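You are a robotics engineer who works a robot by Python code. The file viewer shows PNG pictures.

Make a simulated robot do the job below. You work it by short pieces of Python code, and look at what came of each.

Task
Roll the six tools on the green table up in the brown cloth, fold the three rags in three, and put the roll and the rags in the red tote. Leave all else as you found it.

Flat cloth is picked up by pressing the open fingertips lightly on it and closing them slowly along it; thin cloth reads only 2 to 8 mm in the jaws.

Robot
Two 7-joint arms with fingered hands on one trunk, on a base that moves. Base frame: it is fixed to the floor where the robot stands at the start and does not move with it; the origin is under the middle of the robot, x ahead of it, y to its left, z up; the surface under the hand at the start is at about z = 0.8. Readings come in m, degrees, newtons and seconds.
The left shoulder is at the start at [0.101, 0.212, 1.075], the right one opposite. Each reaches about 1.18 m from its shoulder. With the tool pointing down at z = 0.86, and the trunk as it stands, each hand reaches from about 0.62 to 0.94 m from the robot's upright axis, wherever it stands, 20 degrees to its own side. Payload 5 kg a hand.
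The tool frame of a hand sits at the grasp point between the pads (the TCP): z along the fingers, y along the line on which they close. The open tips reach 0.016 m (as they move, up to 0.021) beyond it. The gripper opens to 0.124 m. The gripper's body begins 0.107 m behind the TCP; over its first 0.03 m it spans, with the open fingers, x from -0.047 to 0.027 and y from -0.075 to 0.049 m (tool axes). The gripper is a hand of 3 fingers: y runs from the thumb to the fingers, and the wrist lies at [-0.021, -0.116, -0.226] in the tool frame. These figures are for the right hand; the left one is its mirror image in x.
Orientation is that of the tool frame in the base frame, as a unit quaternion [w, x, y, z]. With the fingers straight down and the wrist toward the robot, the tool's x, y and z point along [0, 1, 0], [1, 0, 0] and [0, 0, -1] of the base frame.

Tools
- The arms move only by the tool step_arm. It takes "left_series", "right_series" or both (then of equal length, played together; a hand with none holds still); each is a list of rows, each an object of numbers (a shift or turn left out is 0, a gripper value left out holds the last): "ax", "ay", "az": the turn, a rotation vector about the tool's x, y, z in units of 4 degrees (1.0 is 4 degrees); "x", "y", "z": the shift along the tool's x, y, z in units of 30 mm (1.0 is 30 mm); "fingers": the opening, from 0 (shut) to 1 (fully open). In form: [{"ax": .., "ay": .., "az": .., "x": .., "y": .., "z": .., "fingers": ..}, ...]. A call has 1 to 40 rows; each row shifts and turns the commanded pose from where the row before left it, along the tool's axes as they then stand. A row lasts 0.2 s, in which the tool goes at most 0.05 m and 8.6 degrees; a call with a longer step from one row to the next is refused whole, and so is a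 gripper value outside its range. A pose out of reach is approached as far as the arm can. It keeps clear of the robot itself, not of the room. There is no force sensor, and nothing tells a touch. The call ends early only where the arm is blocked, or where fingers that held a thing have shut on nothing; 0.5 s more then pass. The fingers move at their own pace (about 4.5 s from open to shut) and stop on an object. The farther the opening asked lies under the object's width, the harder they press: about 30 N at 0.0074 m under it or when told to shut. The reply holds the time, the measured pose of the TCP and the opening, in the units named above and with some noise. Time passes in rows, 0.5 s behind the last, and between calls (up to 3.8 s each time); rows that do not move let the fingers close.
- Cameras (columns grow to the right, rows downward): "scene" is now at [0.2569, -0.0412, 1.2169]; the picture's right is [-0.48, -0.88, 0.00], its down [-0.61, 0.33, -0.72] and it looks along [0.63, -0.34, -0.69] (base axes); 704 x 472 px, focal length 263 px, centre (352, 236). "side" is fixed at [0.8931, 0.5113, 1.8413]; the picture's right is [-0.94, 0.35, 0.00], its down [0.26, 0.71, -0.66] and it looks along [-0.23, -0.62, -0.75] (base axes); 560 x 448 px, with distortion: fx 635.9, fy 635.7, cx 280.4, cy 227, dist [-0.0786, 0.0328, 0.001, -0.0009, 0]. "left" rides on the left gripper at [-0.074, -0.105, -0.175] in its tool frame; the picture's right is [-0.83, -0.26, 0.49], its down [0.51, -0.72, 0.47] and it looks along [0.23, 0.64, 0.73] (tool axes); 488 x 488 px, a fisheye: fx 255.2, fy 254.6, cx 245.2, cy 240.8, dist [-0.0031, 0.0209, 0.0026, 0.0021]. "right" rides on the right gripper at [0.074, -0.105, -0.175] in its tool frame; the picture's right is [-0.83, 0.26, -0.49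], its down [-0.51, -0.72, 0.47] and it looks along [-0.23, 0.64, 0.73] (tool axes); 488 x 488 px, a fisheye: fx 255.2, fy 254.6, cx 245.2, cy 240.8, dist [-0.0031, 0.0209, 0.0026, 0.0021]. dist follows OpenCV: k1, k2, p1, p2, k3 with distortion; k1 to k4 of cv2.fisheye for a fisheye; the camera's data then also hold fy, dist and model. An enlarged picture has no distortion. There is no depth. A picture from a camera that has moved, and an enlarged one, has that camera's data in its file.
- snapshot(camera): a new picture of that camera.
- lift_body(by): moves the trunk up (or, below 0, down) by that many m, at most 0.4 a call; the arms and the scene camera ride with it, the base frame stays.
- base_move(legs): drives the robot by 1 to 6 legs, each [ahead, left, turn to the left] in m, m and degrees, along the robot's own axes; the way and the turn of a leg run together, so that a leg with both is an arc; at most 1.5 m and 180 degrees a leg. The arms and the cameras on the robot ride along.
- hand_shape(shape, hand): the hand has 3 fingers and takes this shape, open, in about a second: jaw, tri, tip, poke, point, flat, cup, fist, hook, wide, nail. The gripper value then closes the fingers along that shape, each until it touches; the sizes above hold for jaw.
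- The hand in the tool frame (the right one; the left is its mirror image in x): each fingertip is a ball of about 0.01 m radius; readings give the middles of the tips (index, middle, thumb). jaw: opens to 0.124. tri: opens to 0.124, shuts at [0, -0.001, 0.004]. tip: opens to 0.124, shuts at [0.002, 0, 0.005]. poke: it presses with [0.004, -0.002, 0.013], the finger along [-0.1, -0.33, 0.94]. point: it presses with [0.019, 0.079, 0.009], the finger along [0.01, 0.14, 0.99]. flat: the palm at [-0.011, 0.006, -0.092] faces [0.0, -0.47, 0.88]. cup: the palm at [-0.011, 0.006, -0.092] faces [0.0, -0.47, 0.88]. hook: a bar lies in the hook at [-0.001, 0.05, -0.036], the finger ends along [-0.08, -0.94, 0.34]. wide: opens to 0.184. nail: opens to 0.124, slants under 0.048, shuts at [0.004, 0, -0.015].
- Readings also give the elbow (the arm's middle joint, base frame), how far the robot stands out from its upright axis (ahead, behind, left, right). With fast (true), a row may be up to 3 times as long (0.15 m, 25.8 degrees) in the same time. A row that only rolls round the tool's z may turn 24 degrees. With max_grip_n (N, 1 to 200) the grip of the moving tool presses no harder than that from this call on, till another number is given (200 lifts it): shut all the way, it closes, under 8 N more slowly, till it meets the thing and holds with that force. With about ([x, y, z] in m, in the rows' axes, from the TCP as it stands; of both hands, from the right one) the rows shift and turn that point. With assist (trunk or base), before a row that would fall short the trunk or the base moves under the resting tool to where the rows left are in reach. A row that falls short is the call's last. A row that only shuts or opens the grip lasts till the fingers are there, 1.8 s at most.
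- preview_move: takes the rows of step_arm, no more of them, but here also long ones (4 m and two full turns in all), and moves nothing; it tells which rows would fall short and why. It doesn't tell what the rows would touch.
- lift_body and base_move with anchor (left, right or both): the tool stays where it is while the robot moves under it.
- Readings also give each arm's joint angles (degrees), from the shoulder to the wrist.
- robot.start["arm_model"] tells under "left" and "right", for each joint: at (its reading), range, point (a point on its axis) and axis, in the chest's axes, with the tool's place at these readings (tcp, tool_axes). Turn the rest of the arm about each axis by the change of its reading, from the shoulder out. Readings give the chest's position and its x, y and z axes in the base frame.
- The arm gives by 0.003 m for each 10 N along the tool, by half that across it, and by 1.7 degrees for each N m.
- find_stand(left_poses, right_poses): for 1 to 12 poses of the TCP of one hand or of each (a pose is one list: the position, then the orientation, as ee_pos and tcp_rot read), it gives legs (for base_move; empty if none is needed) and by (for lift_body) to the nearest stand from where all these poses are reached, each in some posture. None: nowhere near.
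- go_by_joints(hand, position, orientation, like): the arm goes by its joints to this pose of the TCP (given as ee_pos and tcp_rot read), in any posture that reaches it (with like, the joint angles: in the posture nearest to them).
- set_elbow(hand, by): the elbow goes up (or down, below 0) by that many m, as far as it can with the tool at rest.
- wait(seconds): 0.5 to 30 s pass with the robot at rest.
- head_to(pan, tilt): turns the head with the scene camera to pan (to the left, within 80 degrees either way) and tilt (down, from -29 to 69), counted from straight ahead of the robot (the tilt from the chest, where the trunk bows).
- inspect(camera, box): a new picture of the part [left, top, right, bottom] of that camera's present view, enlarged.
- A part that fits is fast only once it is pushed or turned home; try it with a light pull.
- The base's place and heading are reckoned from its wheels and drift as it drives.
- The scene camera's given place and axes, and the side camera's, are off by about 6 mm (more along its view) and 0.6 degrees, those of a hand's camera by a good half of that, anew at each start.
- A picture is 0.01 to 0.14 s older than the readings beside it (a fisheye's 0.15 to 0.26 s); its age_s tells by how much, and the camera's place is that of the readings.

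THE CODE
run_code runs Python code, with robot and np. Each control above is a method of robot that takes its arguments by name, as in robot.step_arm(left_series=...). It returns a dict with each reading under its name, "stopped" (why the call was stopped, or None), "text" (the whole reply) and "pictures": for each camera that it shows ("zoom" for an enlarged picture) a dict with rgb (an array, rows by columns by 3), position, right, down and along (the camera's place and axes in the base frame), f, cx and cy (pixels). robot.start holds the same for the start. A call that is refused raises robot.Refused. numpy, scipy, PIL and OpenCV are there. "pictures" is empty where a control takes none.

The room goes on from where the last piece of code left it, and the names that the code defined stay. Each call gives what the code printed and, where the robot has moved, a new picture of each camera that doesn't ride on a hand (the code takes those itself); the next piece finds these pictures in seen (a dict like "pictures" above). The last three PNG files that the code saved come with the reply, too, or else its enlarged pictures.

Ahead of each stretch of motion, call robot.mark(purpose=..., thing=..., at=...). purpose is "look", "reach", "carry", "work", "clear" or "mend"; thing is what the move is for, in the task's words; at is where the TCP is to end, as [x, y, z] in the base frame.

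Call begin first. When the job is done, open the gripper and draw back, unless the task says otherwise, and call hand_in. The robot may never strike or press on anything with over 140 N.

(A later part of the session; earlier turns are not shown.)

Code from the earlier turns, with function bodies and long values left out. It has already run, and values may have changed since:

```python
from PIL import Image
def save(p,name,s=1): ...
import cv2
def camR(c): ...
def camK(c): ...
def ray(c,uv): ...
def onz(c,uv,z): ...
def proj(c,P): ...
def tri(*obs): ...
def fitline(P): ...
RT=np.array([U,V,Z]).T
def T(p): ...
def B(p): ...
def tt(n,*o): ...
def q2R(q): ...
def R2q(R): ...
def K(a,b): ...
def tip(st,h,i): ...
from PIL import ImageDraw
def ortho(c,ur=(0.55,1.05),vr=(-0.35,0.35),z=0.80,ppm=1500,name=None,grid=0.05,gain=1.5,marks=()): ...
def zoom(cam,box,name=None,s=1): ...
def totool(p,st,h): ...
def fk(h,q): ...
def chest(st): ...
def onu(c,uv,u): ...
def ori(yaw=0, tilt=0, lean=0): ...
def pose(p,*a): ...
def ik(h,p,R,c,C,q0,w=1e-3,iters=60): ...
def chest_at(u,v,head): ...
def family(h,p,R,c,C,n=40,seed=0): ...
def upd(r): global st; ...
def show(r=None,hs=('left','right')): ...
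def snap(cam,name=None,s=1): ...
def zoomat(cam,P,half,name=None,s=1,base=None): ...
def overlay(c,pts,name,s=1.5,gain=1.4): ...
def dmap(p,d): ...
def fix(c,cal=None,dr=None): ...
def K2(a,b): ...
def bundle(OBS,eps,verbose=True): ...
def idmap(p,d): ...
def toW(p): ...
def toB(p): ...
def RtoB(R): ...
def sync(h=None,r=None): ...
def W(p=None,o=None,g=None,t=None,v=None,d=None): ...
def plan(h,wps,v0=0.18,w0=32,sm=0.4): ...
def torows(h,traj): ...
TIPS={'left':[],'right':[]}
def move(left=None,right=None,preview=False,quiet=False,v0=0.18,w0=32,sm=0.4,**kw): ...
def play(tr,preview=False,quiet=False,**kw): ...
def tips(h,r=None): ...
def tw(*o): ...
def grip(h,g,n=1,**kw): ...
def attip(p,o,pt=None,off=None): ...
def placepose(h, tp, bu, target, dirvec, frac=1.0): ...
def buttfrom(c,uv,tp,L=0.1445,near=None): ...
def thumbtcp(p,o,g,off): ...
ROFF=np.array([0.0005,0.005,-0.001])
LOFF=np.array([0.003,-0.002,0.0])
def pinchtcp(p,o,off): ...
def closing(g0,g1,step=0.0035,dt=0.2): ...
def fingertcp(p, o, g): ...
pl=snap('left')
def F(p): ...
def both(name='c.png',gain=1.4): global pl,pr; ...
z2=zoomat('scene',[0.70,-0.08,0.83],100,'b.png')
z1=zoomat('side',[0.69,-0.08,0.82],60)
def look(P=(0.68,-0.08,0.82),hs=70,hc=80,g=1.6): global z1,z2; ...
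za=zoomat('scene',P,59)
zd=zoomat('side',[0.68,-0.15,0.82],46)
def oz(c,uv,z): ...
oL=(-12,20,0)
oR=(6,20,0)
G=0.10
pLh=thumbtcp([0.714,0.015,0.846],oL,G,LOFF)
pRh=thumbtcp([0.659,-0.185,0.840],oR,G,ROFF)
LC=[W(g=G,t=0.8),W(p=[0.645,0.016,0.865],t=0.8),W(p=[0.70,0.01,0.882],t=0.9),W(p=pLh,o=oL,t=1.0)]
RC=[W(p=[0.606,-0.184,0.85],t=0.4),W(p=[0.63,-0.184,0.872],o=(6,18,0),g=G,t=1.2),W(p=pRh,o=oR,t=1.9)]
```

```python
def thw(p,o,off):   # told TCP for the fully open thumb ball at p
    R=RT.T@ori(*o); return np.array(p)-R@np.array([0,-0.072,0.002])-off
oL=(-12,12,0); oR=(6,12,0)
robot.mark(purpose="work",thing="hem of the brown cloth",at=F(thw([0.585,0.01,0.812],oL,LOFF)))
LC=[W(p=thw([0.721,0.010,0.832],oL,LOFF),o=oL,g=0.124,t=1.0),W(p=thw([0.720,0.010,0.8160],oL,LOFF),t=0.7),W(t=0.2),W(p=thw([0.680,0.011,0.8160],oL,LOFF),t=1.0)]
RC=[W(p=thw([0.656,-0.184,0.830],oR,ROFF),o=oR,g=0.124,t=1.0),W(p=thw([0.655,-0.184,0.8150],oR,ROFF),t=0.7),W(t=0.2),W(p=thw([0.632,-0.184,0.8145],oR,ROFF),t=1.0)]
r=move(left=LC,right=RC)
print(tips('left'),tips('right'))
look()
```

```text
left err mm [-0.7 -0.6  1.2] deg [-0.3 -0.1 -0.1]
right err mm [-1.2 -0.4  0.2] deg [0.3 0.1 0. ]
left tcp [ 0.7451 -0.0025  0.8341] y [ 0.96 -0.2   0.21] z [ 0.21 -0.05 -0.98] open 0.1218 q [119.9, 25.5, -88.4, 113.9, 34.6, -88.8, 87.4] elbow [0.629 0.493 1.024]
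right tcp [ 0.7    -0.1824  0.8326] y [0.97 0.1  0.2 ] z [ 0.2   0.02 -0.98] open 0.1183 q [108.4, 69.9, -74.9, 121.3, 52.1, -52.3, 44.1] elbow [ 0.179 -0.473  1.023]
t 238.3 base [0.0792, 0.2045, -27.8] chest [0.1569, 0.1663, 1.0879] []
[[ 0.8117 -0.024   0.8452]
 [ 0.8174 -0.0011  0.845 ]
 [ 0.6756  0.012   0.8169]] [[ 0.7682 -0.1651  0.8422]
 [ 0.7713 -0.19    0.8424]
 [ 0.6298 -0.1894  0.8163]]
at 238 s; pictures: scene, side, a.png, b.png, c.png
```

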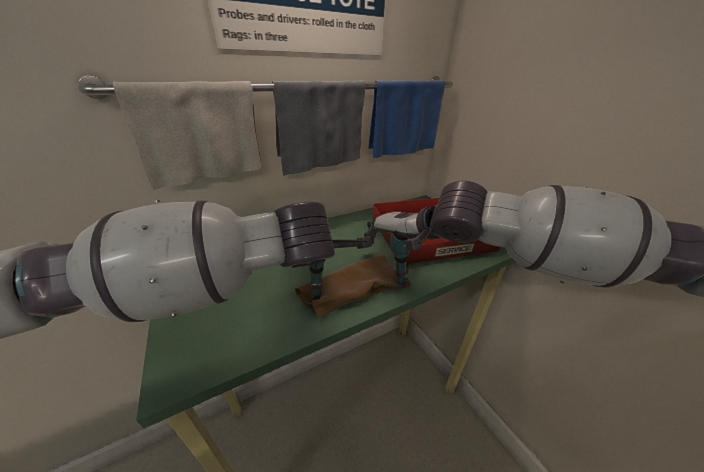

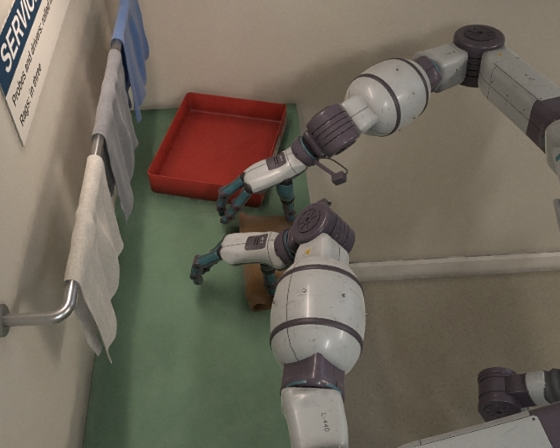

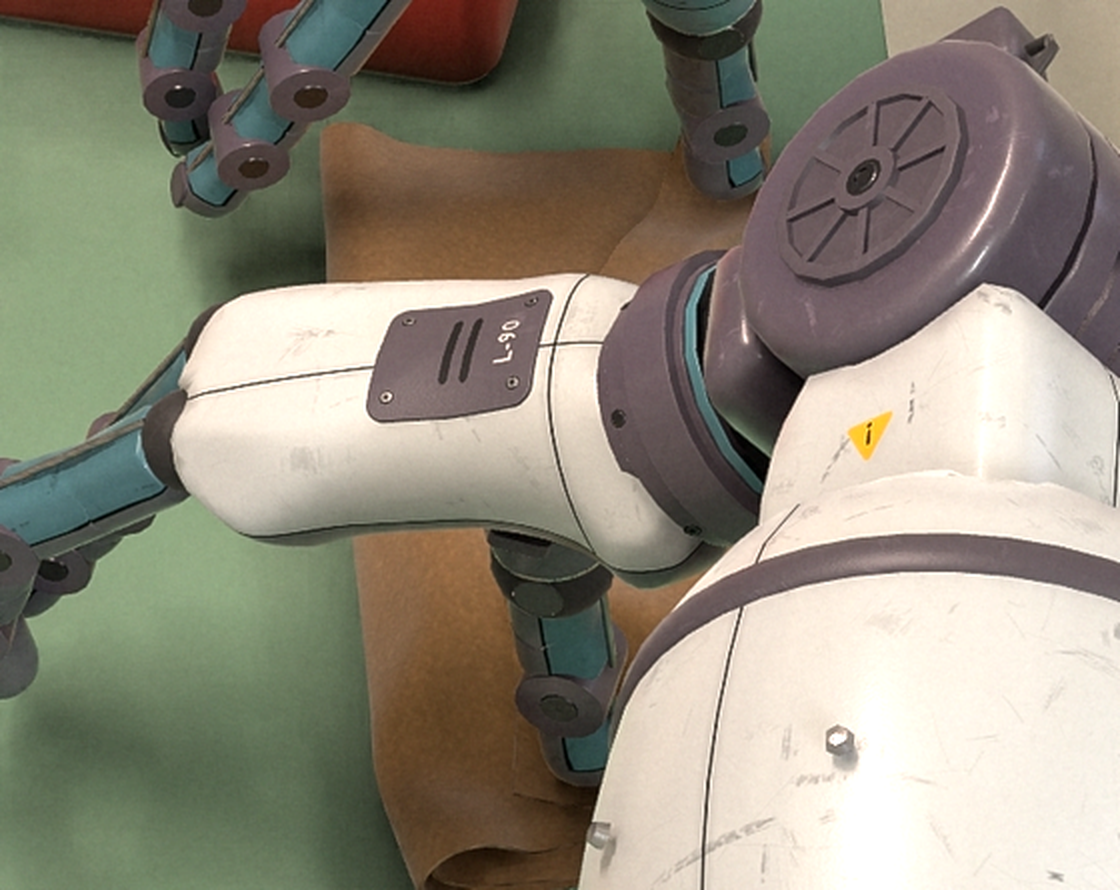

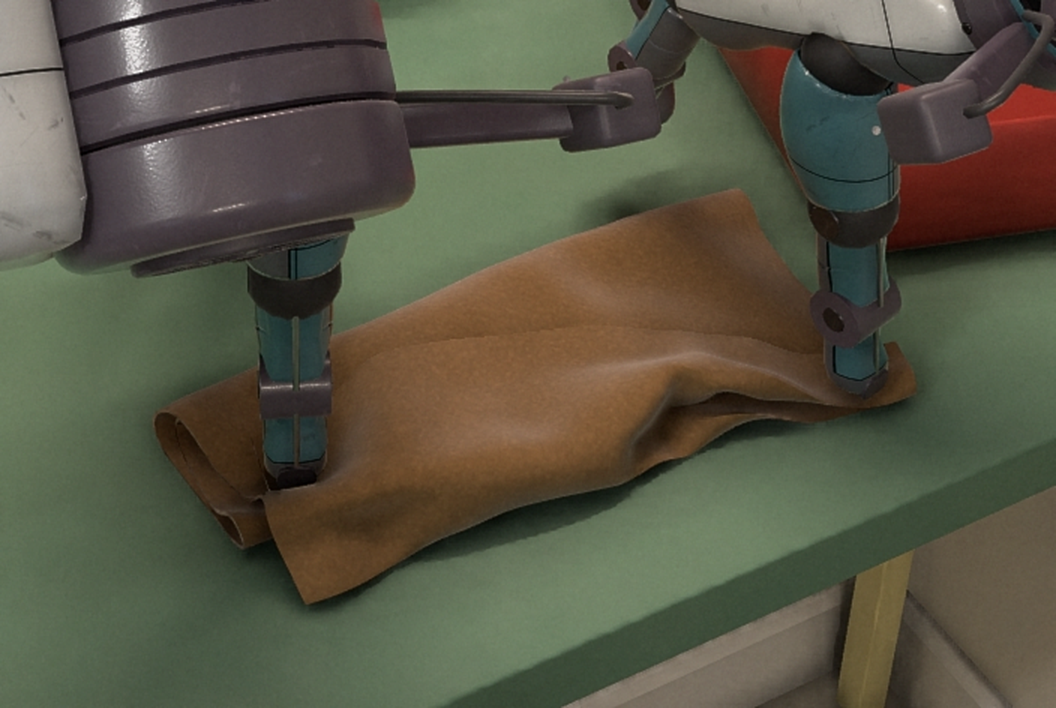

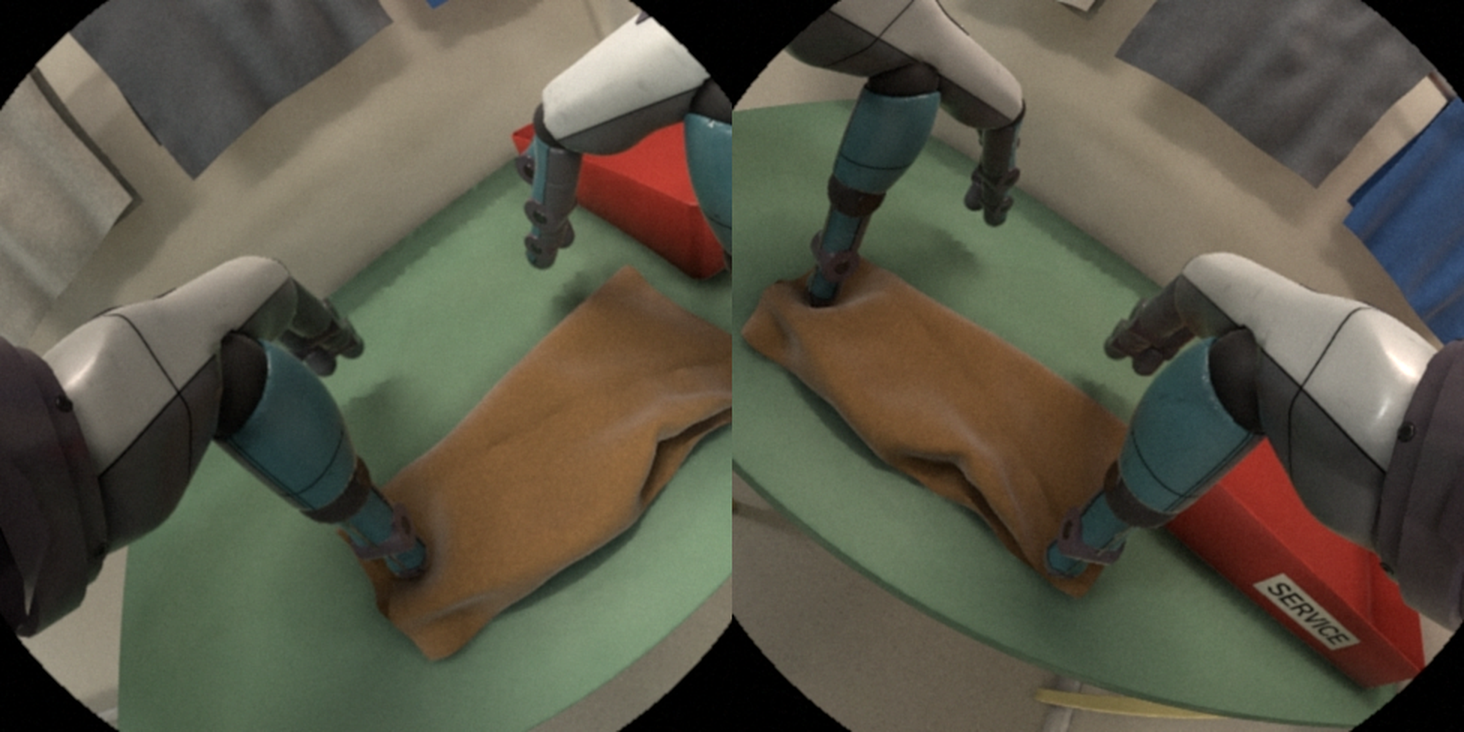

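```python
print('L corner',oz(z1,(513/2,795/2),0.81))
print('L crease',tw((pl,K(435,659)),(z2,(310/1.5,603/1.5))))
print('L nearfold',oz(z2,(243/1.5,547/1.5),0.803))
print('L far',tw((z1,(420/2,875/2)),(z2,(157/1.5,425/1.5))))
a=ortho(z2,(0.56,0.80),(-0.24,0.08),z=0.812,ppm=3000,gain=1.8,grid=0.02,name='a.png')
za=zoomat('scene',[0.67,0.01,0.81],59); save(np.clip(za['rgb']*1.9,0,255).astype(np.uint8),'b.png',1.6)
zb=zoomat('scene',[0.65,-0.15,0.81],59); save(np.clip(zb['rgb']*1.9,0,255).astype(np.uint8),'c.png',1.6)
```

```text
L corner [0.6977 0.0204 0.81  ]
L crease (array([0.6286, 0.0255, 0.8023]), array([0.0001, 0.0001]))
L nearfold [0.6591 0.0365 0.803 ]
L far (array([0.7209, 0.0438, 0.8087]), array([0.0017, 0.0017]))
at 238 s; pictures: a.png, b.png, c.png
```

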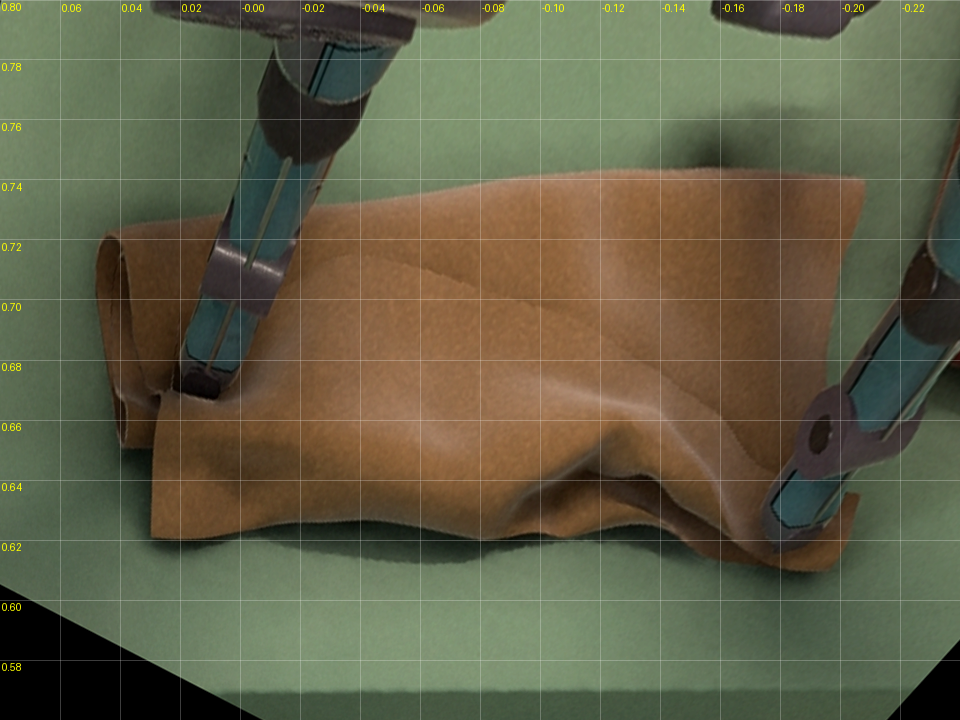

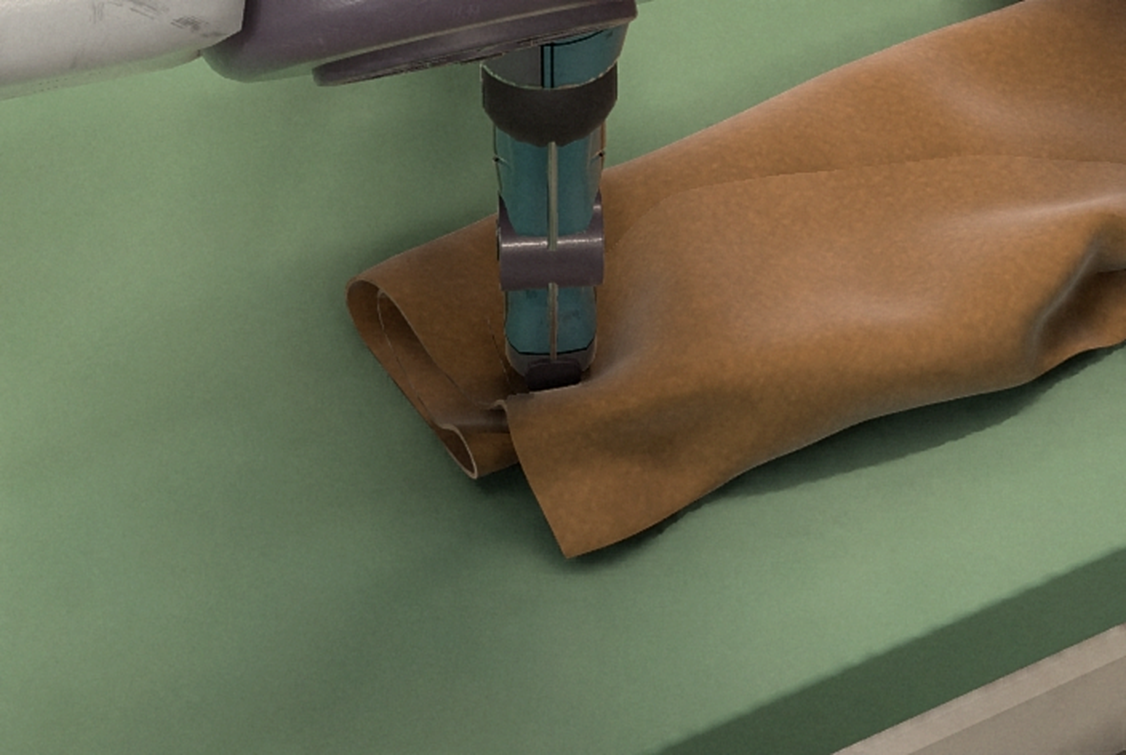

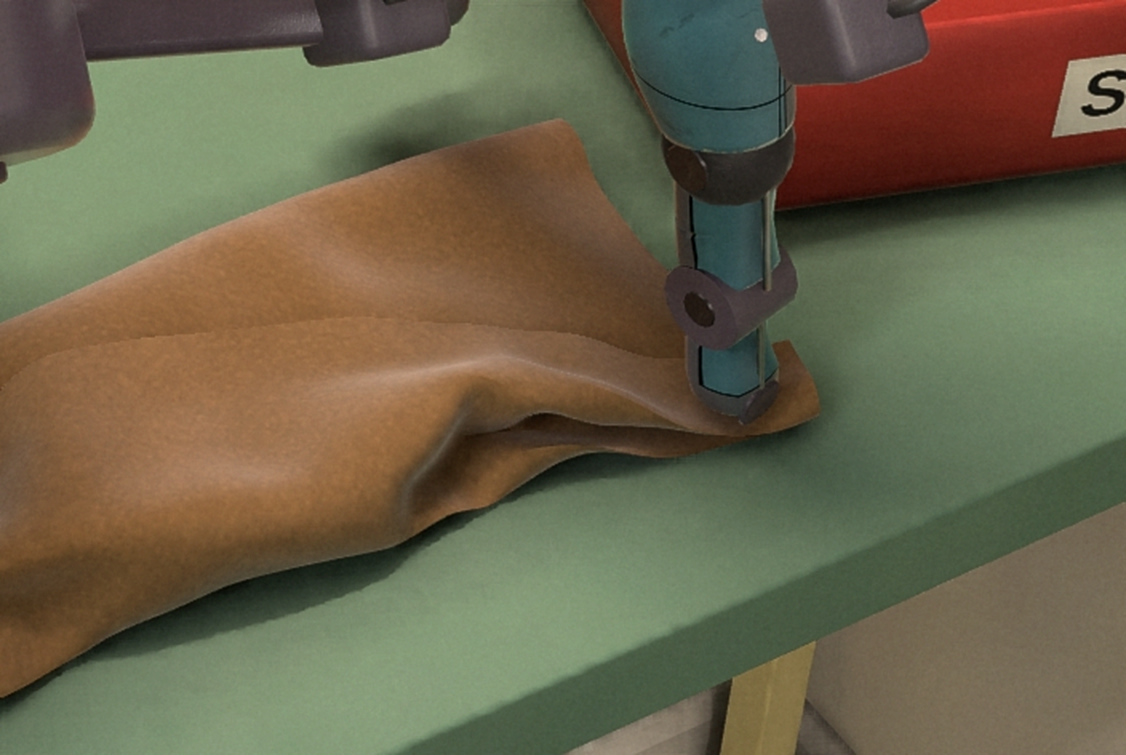

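```python
LC=[W(p=thw([0.655,0.011,0.8163],oL,LOFF),t=0.7),W(p=thw([0.635,0.012,0.8145],oL,LOFF),t=0.6)]
RC=[W(p=thw([0.618,-0.184,0.8148],oR,ROFF),t=0.7),W(p=thw([0.606,-0.184,0.8135],oR,ROFF),t=0.6)]
r=move(left=LC,right=RC)
print(tips('left'),tips('right'))
look(P=(0.66,-0.08,0.82))
a=ortho(z2,(0.56,0.80),(-0.24,0.08),z=0.812,ppm=3000,gain=1.8,grid=0.02,name='a.png')
```

```text
left err mm [ 0.3 -0.2  1. ] deg [-0.3  0.1 -0.1]
right err mm [-1.3 -0.1  0.4] deg [0.4 0.1 0. ]
left tcp [ 0.7011 -0.0012  0.8324] y [ 0.96 -0.2   0.21] z [ 0.21 -0.04 -0.98] open 0.1235 q [119.3, 24.8, -88.7, 119.1, 34.0, -93.5, 90.8] elbow [0.63  0.488 1.019]
right tcp [ 0.6739 -0.1822  0.8318] y [0.97 0.1  0.2 ] z [ 0.2   0.02 -0.98] open 0.1183 q [107.2, 72.7, -74.4, 124.7, 51.5, -52.3, 45.3] elbow [ 0.157 -0.477  1.027]
t 240.7 base [0.0792, 0.2045, -27.8] chest [0.157, 0.1664, 1.0881] []
[[ 0.7677 -0.0227  0.8435]
 [ 0.7734  0.0003  0.8432]
 [ 0.6323  0.0141  0.8153]] [[ 0.7422 -0.1648  0.8412]
 [ 0.7453 -0.1897  0.8414]
 [ 0.6044 -0.1885  0.8154]]
at 241 s; pictures: scene, side, b.png, c.png, a.png
```

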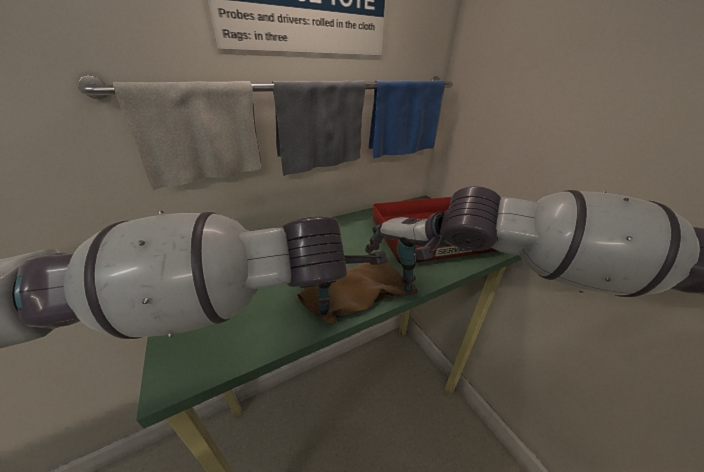

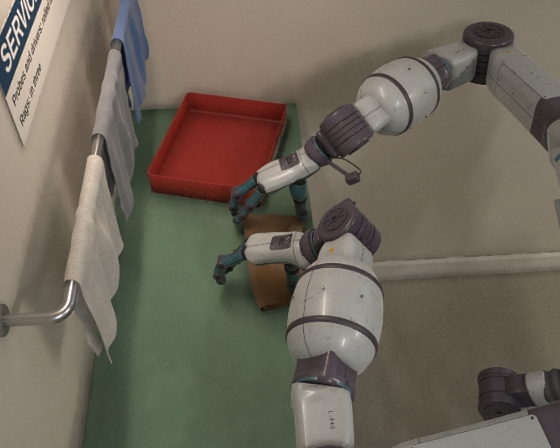

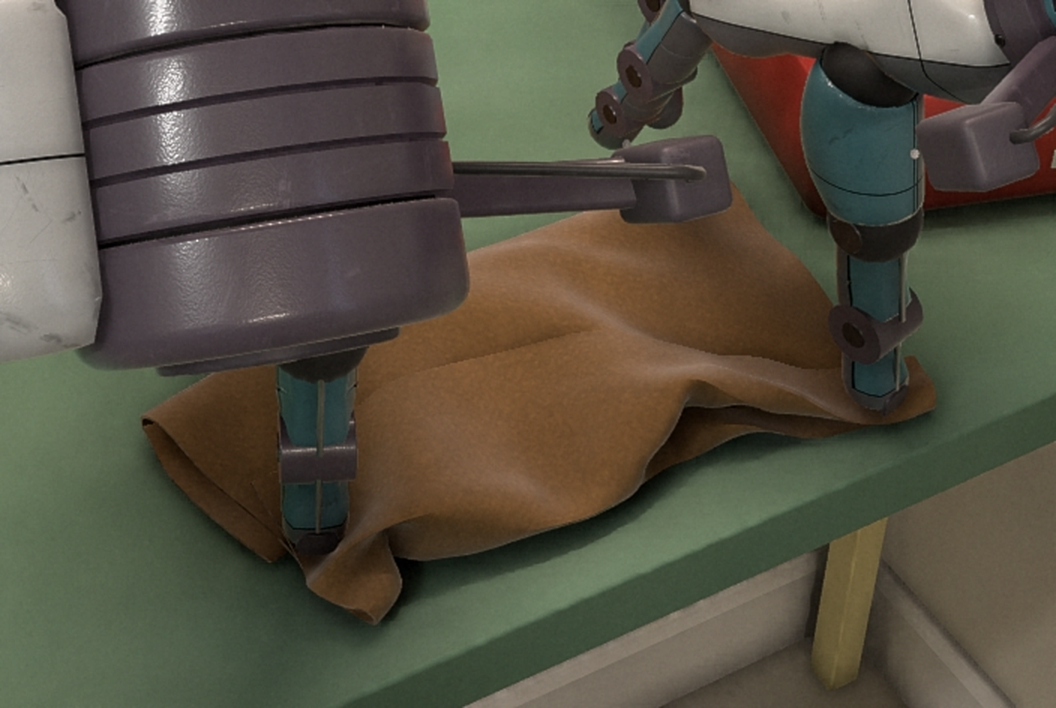

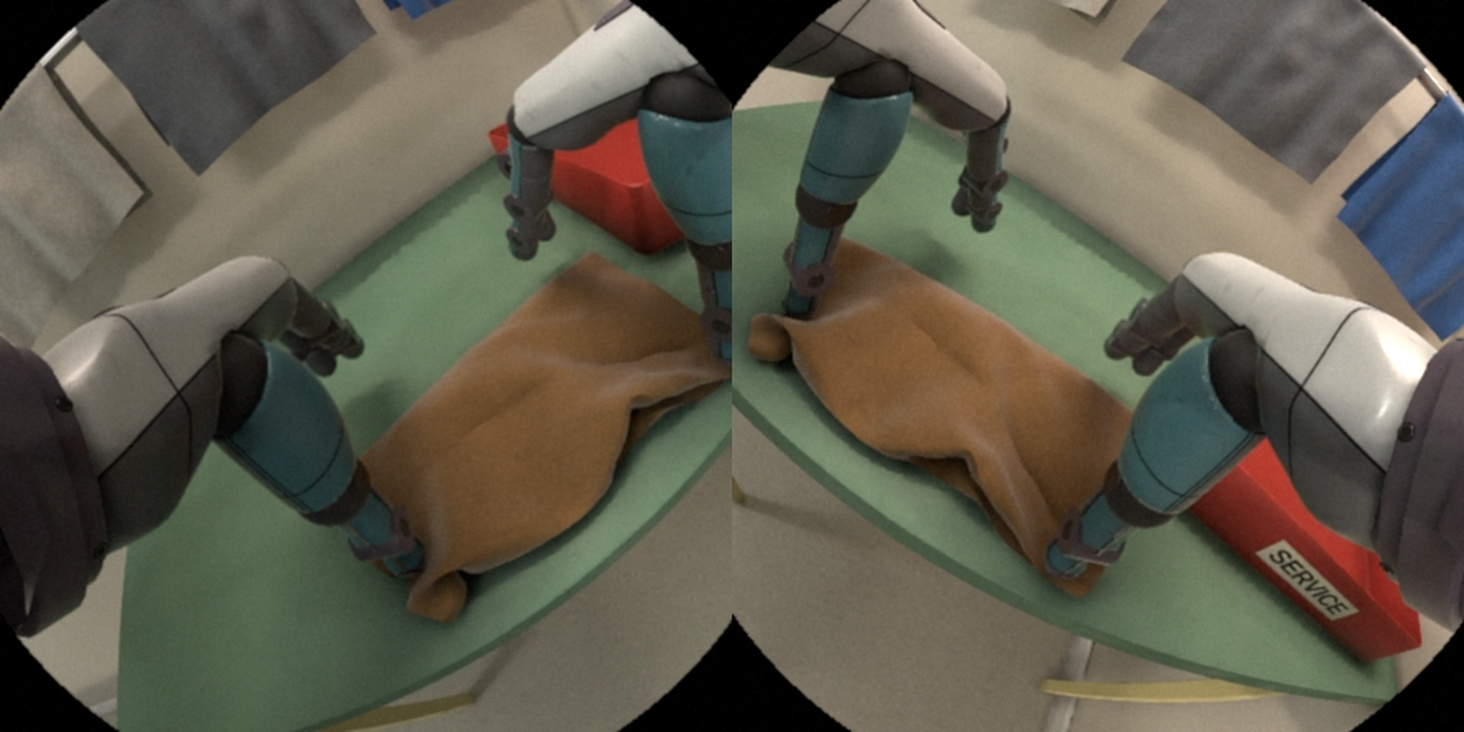

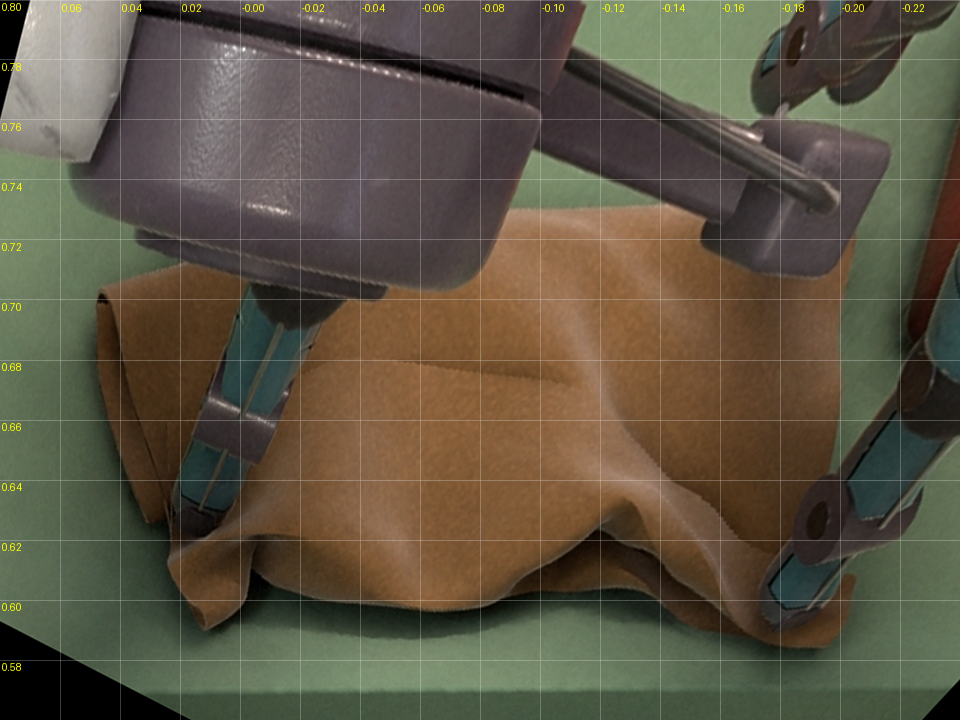

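```python
from scipy import ndimage as ndi
def rect(c,ur,vr,z,ppm,du=0,dv=0):
    H=int((ur[1]-ur[0])*ppm); Wd=int((vr[1]-vr[0])*ppm)
    uu=ur[1]-(np.arange(H)+.5)/ppm+du; vv=vr[1]-(np.arange(Wd)+.5)/ppm+dv
    G=np.stack(np.broadcast_arrays(uu[:,None],vv[None,:],np.array(z)),-1).reshape(-1,3)
    uv=proj(c,B(G)).reshape(H,Wd,2).astype(np.float32)
    return cv2.remap(c['g'],uv[...,0],uv[...,1],cv2.INTER_LINEAR)
def hp(c):
    c=dict(fix(c)); g=np.log(c['rgb'].astype(np.float32).mean(2)+4)
    c['g']=cv2.GaussianBlur(g,(0,0),0.8)-cv2.GaussianBlur(g,(0,0),5); return c
def sweep(A,Bc,ur,vr,zs,ppm=2000,sig=6,du=0,dv=0):
    S=[]
    for z in zs:
        a=rect(A,ur,vr,z,ppm); b=rect(Bc,ur,vr,z,ppm,du,dv); f=lambda x:cv2.GaussianBlur(x,(0,0),sig)
        S.append(f(a*b)/np.sqrt(f(a*a)*f(b*b)+1e-12))
    return np.array(S)
P=[0.66,-0.08,0.815]
zl=zoomat('left',P,85); zr=zoomat('right',P,85)
save(np.clip(np.hstack([zl['rgb'],zr['rgb']])*1.9,0,255).astype(np.uint8),'a.png',1.5)
A,Bc=hp(zl),hp(zr); zs=np.arange(0.797,0.85,0.001); ur=(0.58,0.75); vr=(-0.2,0.03)
for du in (-0.003,-0.002,-0.001,0,0.001,0.002,0.003):
    S=sweep(A,Bc,ur,vr,zs[::2],ppm=1200,sig=5,du=du); print(du,S.max(0).mean())
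```

```text
-0.003 0.26696596
-0.002 0.31409416
-0.001 0.3375522
0 0.2899779
0.001 0.17704271
0.002 0.13756442
0.003 0.13154517
at 241 s; pictures: a.png
```

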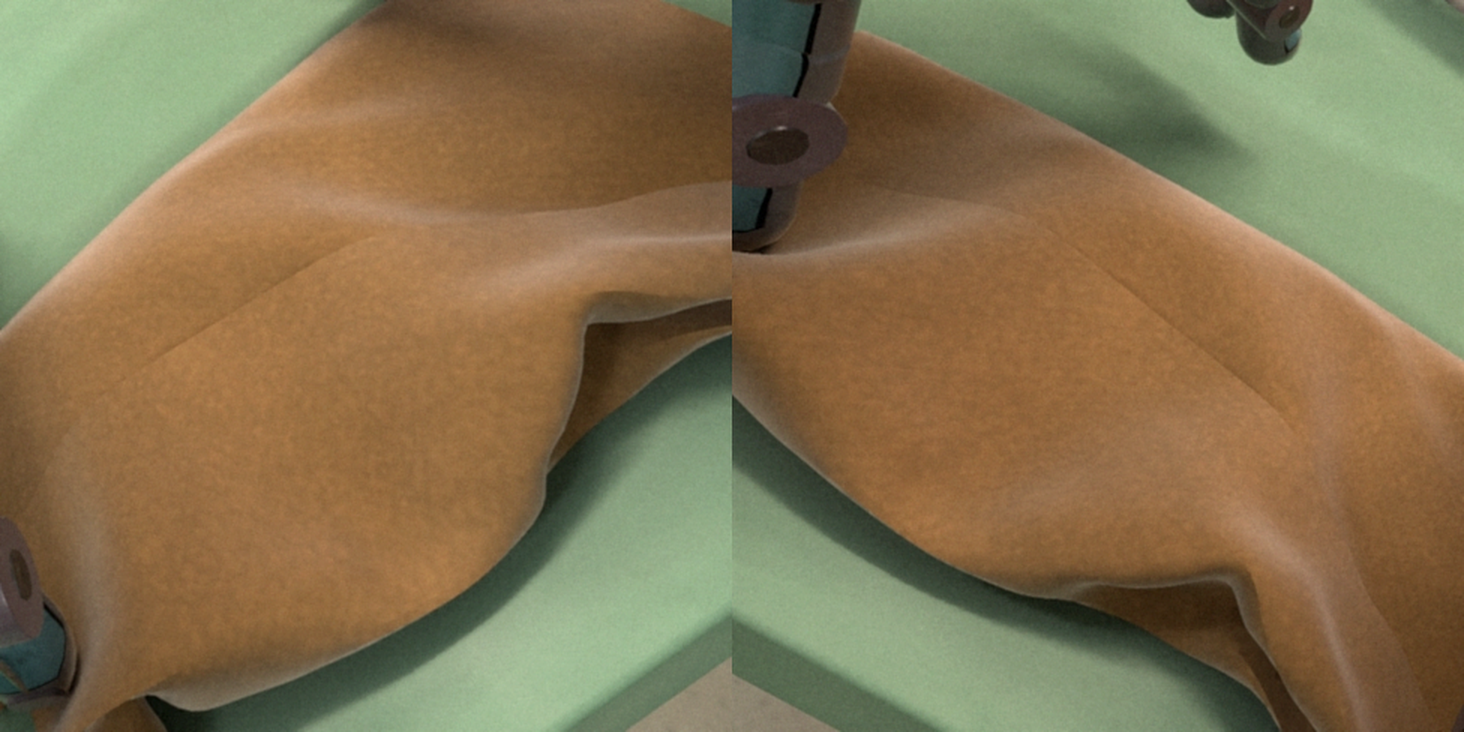

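```python
def heights(za_,zb_,ur,vr,zs=np.arange(0.796,0.85,0.001),dus=(-0.002,-0.001,0),ppm=1500,sig=5,name='b.png',s=3,thr=0.15,dvs=(0,)):
    A,Bc=hp(za_),hp(zb_)
    S=np.max([sweep(A,Bc,ur,vr,zs,ppm,sig,du,dv) for du in dus for dv in dvs],0)
    S=ndi.gaussian_filter(S,(0.8,1.5,1.5)); Z=zs[S.argmax(0)]; C=S.max(0); Z=ndi.median_filter(Z,7)
    col=cv2.applyColorMap(np.clip((Z-zs[0])/(zs[-1]-zs[0])*255,0,255).astype(np.uint8),cv2.COLORMAP_TURBO)[...,::-1].copy(); col[C<thr]=0
    im=Image.fromarray(col).resize((col.shape[1]*s,col.shape[0]*s),Image.NEAREST); d=ImageDraw.Draw(im,'RGBA'); k=ppm*s
    for u in np.arange(np.ceil(ur[0]/.02)*.02,ur[1],.02):
        d.line([(0,(ur[1]-u)*k),(im.width,(ur[1]-u)*k)],fill=(255,255,255,70)); d.text((2,(ur[1]-u)*k),'%.2f'%u,fill=(255,255,255))
    for v in np.arange(np.ceil(vr[0]/.02)*.02,vr[1],.02):
        d.line([((vr[1]-v)*k,0),((vr[1]-v)*k,im.height)],fill=(255,255,255,70)); d.text(((vr[1]-v)*k+2,2),'%.2f'%v,fill=(255,255,255))
    for u in np.arange(np.ceil(ur[0]/.01)*.01,ur[1],.01):
        for v in np.arange(np.ceil(vr[0]/.02)*.02+.01,vr[1],.02):
            i,j=int((ur[1]-u)*ppm),int((vr[1]-v)*ppm)
            if i<Z.shape[0] and j<Z.shape[1] and C[i,j]>thr: d.text((j*s-6,i*s-5),'%d'%round((Z[i,j]-0.8)*1000),fill=(0,0,0))
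    im.save(name); return Z,C
Z,C=heights(zl,zr,ur,vr)
```

```text
at 241 s; pictures: b.png
```

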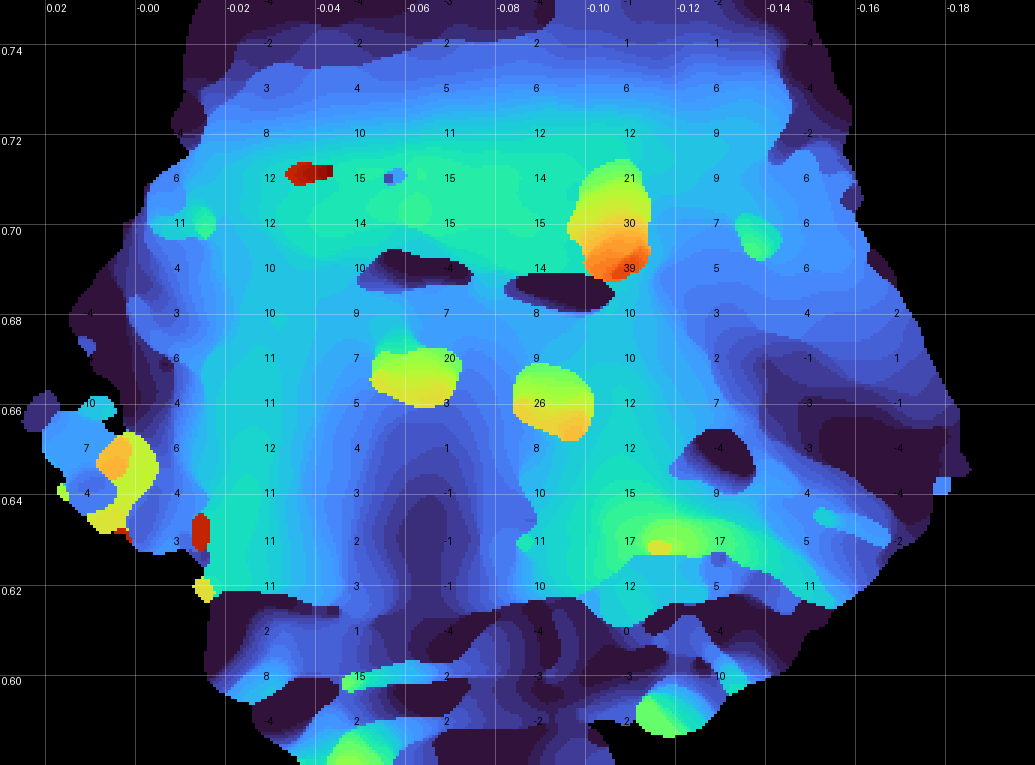

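```python
oR=(-10,5,0)
pRh=thumbtcp([0.607,-0.142,0.852],oR,0.05,ROFF); print(pRh)
robot.mark(purpose="reach",thing="hem of the brown cloth",at=F(pRh))
LC=[W(d=[0.004,0,0.025],t=0.5),W(p=[0.70,0.05,0.89],o=(-12,8,0),t=1.0)]
RC=[W(d=[0,0,0.022],t=0.5),W(p=[0.66,-0.175,0.865],o=(0,9,0),g=0.05,t=1.0),W(p=pRh,o=oR,t=1.7)]
r=move(left=LC,right=RC,preview=True)
if 'every row is in reach' in r['text']:
    r=move(left=LC,right=RC)
    print(tips('left'),tips('right'))
    look(P=(0.66,-0.08,0.82))
```

```text
[ 0.6415 -0.1532  0.8596]
18 rows; every row is in reach
left fingertips at the last pose, as now bent (base frame): [[0.743, -0.194, 0.897], [0.756, -0.173, 0.896], [0.623, -0.119, 0.879]]
right fingertips at the last pose, as now bent (base frame): [[0.637, -0.354, 0.861], [0.627, -0.376, 0.86], [0.506, -0.298, 0.852]]
left err mm [-0.3 -0.3  0.4] deg [ 0.  -0.1 -0. ]
right err mm [-0.6  0.3 -0.1] deg [0.2 0.3 0.1]
left tcp [0.7    0.0493 0.8904] y [ 0.97 -0.21  0.14] z [ 0.14 -0.03 -0.99] open 0.1235 q [123.4, 30.9, -83.5, 122.5, 45.0, -94.2, 86.4] elbow [0.621 0.538 1.055]
right tcp [ 0.641  -0.1532  0.8595] y [ 0.98 -0.18  0.08] z [ 0.08 -0.01 -1.  ] open 0.0493 q [111.7, 67.8, -73.0, 130.6, 51.0, -75.6, 63.7] elbow [ 0.199 -0.469  1.03 ]
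t 244.5 base [0.0792, 0.2045, -27.8] chest [0.1574, 0.1664, 1.0873] []
[[0.7671 0.0276 0.8961]
 [0.7729 0.0505 0.8958]
 [0.6302 0.065  0.8786]] [[ 0.6761 -0.1499  0.8573]
 [ 0.673  -0.174   0.8568]
 [ 0.6056 -0.1463  0.8531]]
at 244 s; pictures: scene, side, a.png, b.png, c.png
```

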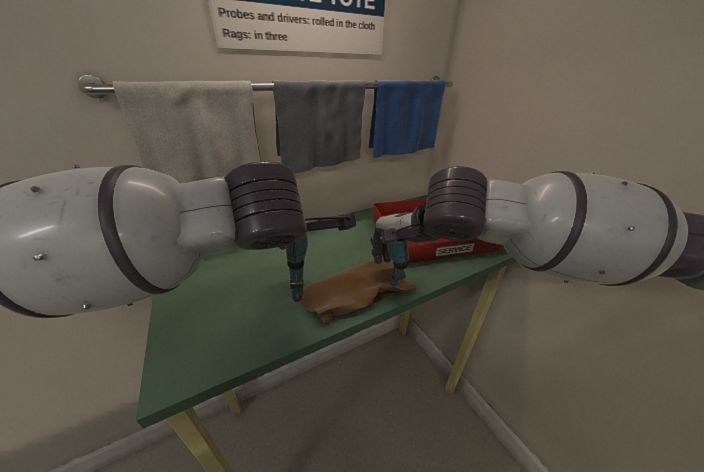

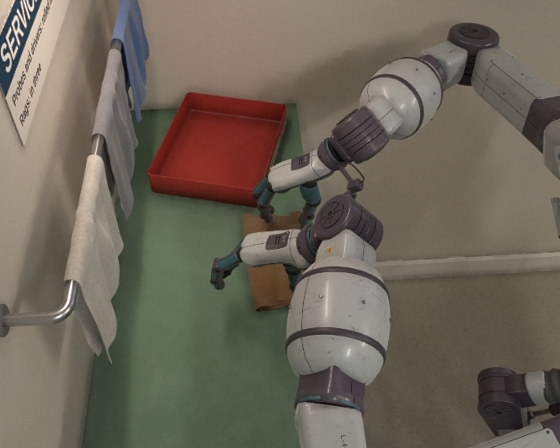

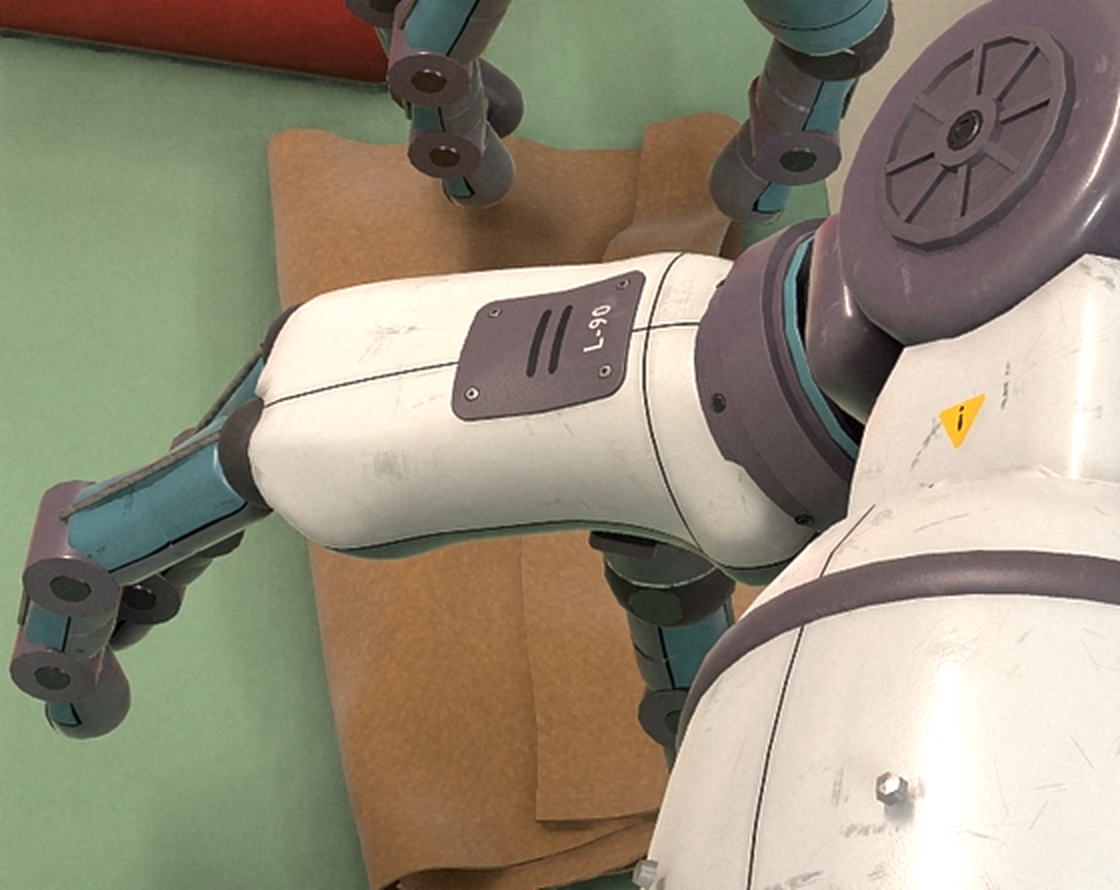

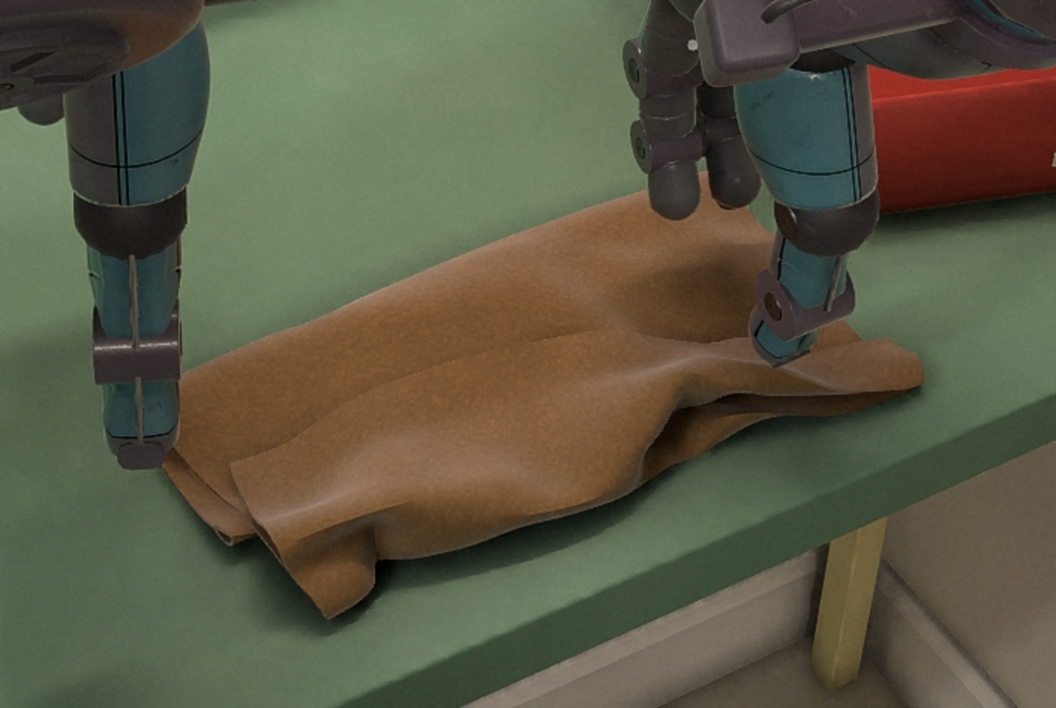

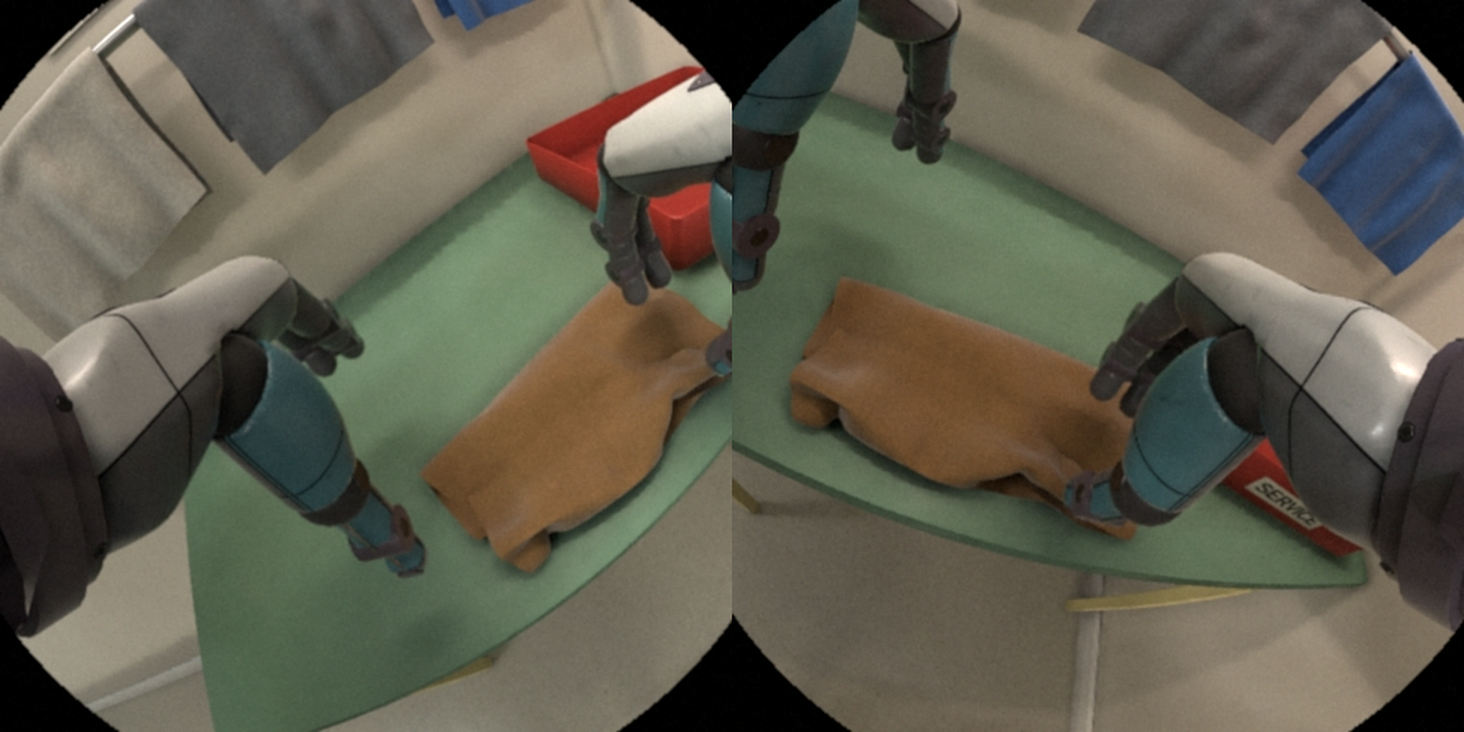

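```python
P=[0.655,-0.08,0.815]
zl=zoomat('left',P,105); zr=zoomat('right',P,125); zs_=zoomat('scene',P,66)
save(np.clip(np.hstack([zl['rgb'],zr['rgb']])*1.9,0,255).astype(np.uint8),'a.png',1.5)
ur=(0.57,0.76); vr=(-0.22,0.06)
def bestoff(a,b,ur,vr,zs,ax,rng=np.arange(-0.005,0.0051,0.001)):
    A,Bc=hp(a),hp(b); sc=[sweep(A,Bc,ur,vr,zs,ppm=1000,sig=4,**{ax:d}).max(0).mean() for d in rng]
    print(np.round(sc,2)); return rng[int(np.argmax(sc))]
d=bestoff(zl,zr,ur,vr,np.arange(0.785,0.84,0.002),'du'); print(d)
Z,C=heights(zl,zr,ur,vr,zs=np.arange(0.785,0.845,0.001),dus=(d-0.001,d,d+0.001),ppm=1300,name='b.png')
d=bestoff(zs_,zl,ur,vr,np.arange(0.785,0.84,0.002),'dv'); print(d)
Z2,C2=heights(zs_,zl,ur,vr,zs=np.arange(0.785,0.845,0.001),dus=(0,),dvs=(d-0.001,d,d+0.001),ppm=1300,name='c.png',thr=0.1)
```

```text
[0.46 0.5  0.53 0.56 0.58 0.58 0.54 0.47 0.4  0.35 0.31]
-0.001
[0.44 0.45 0.45 0.46 0.49 0.51 0.48 0.45 0.44 0.44 0.44]
0.0
at 244 s; pictures: a.png, b.png, c.png
```

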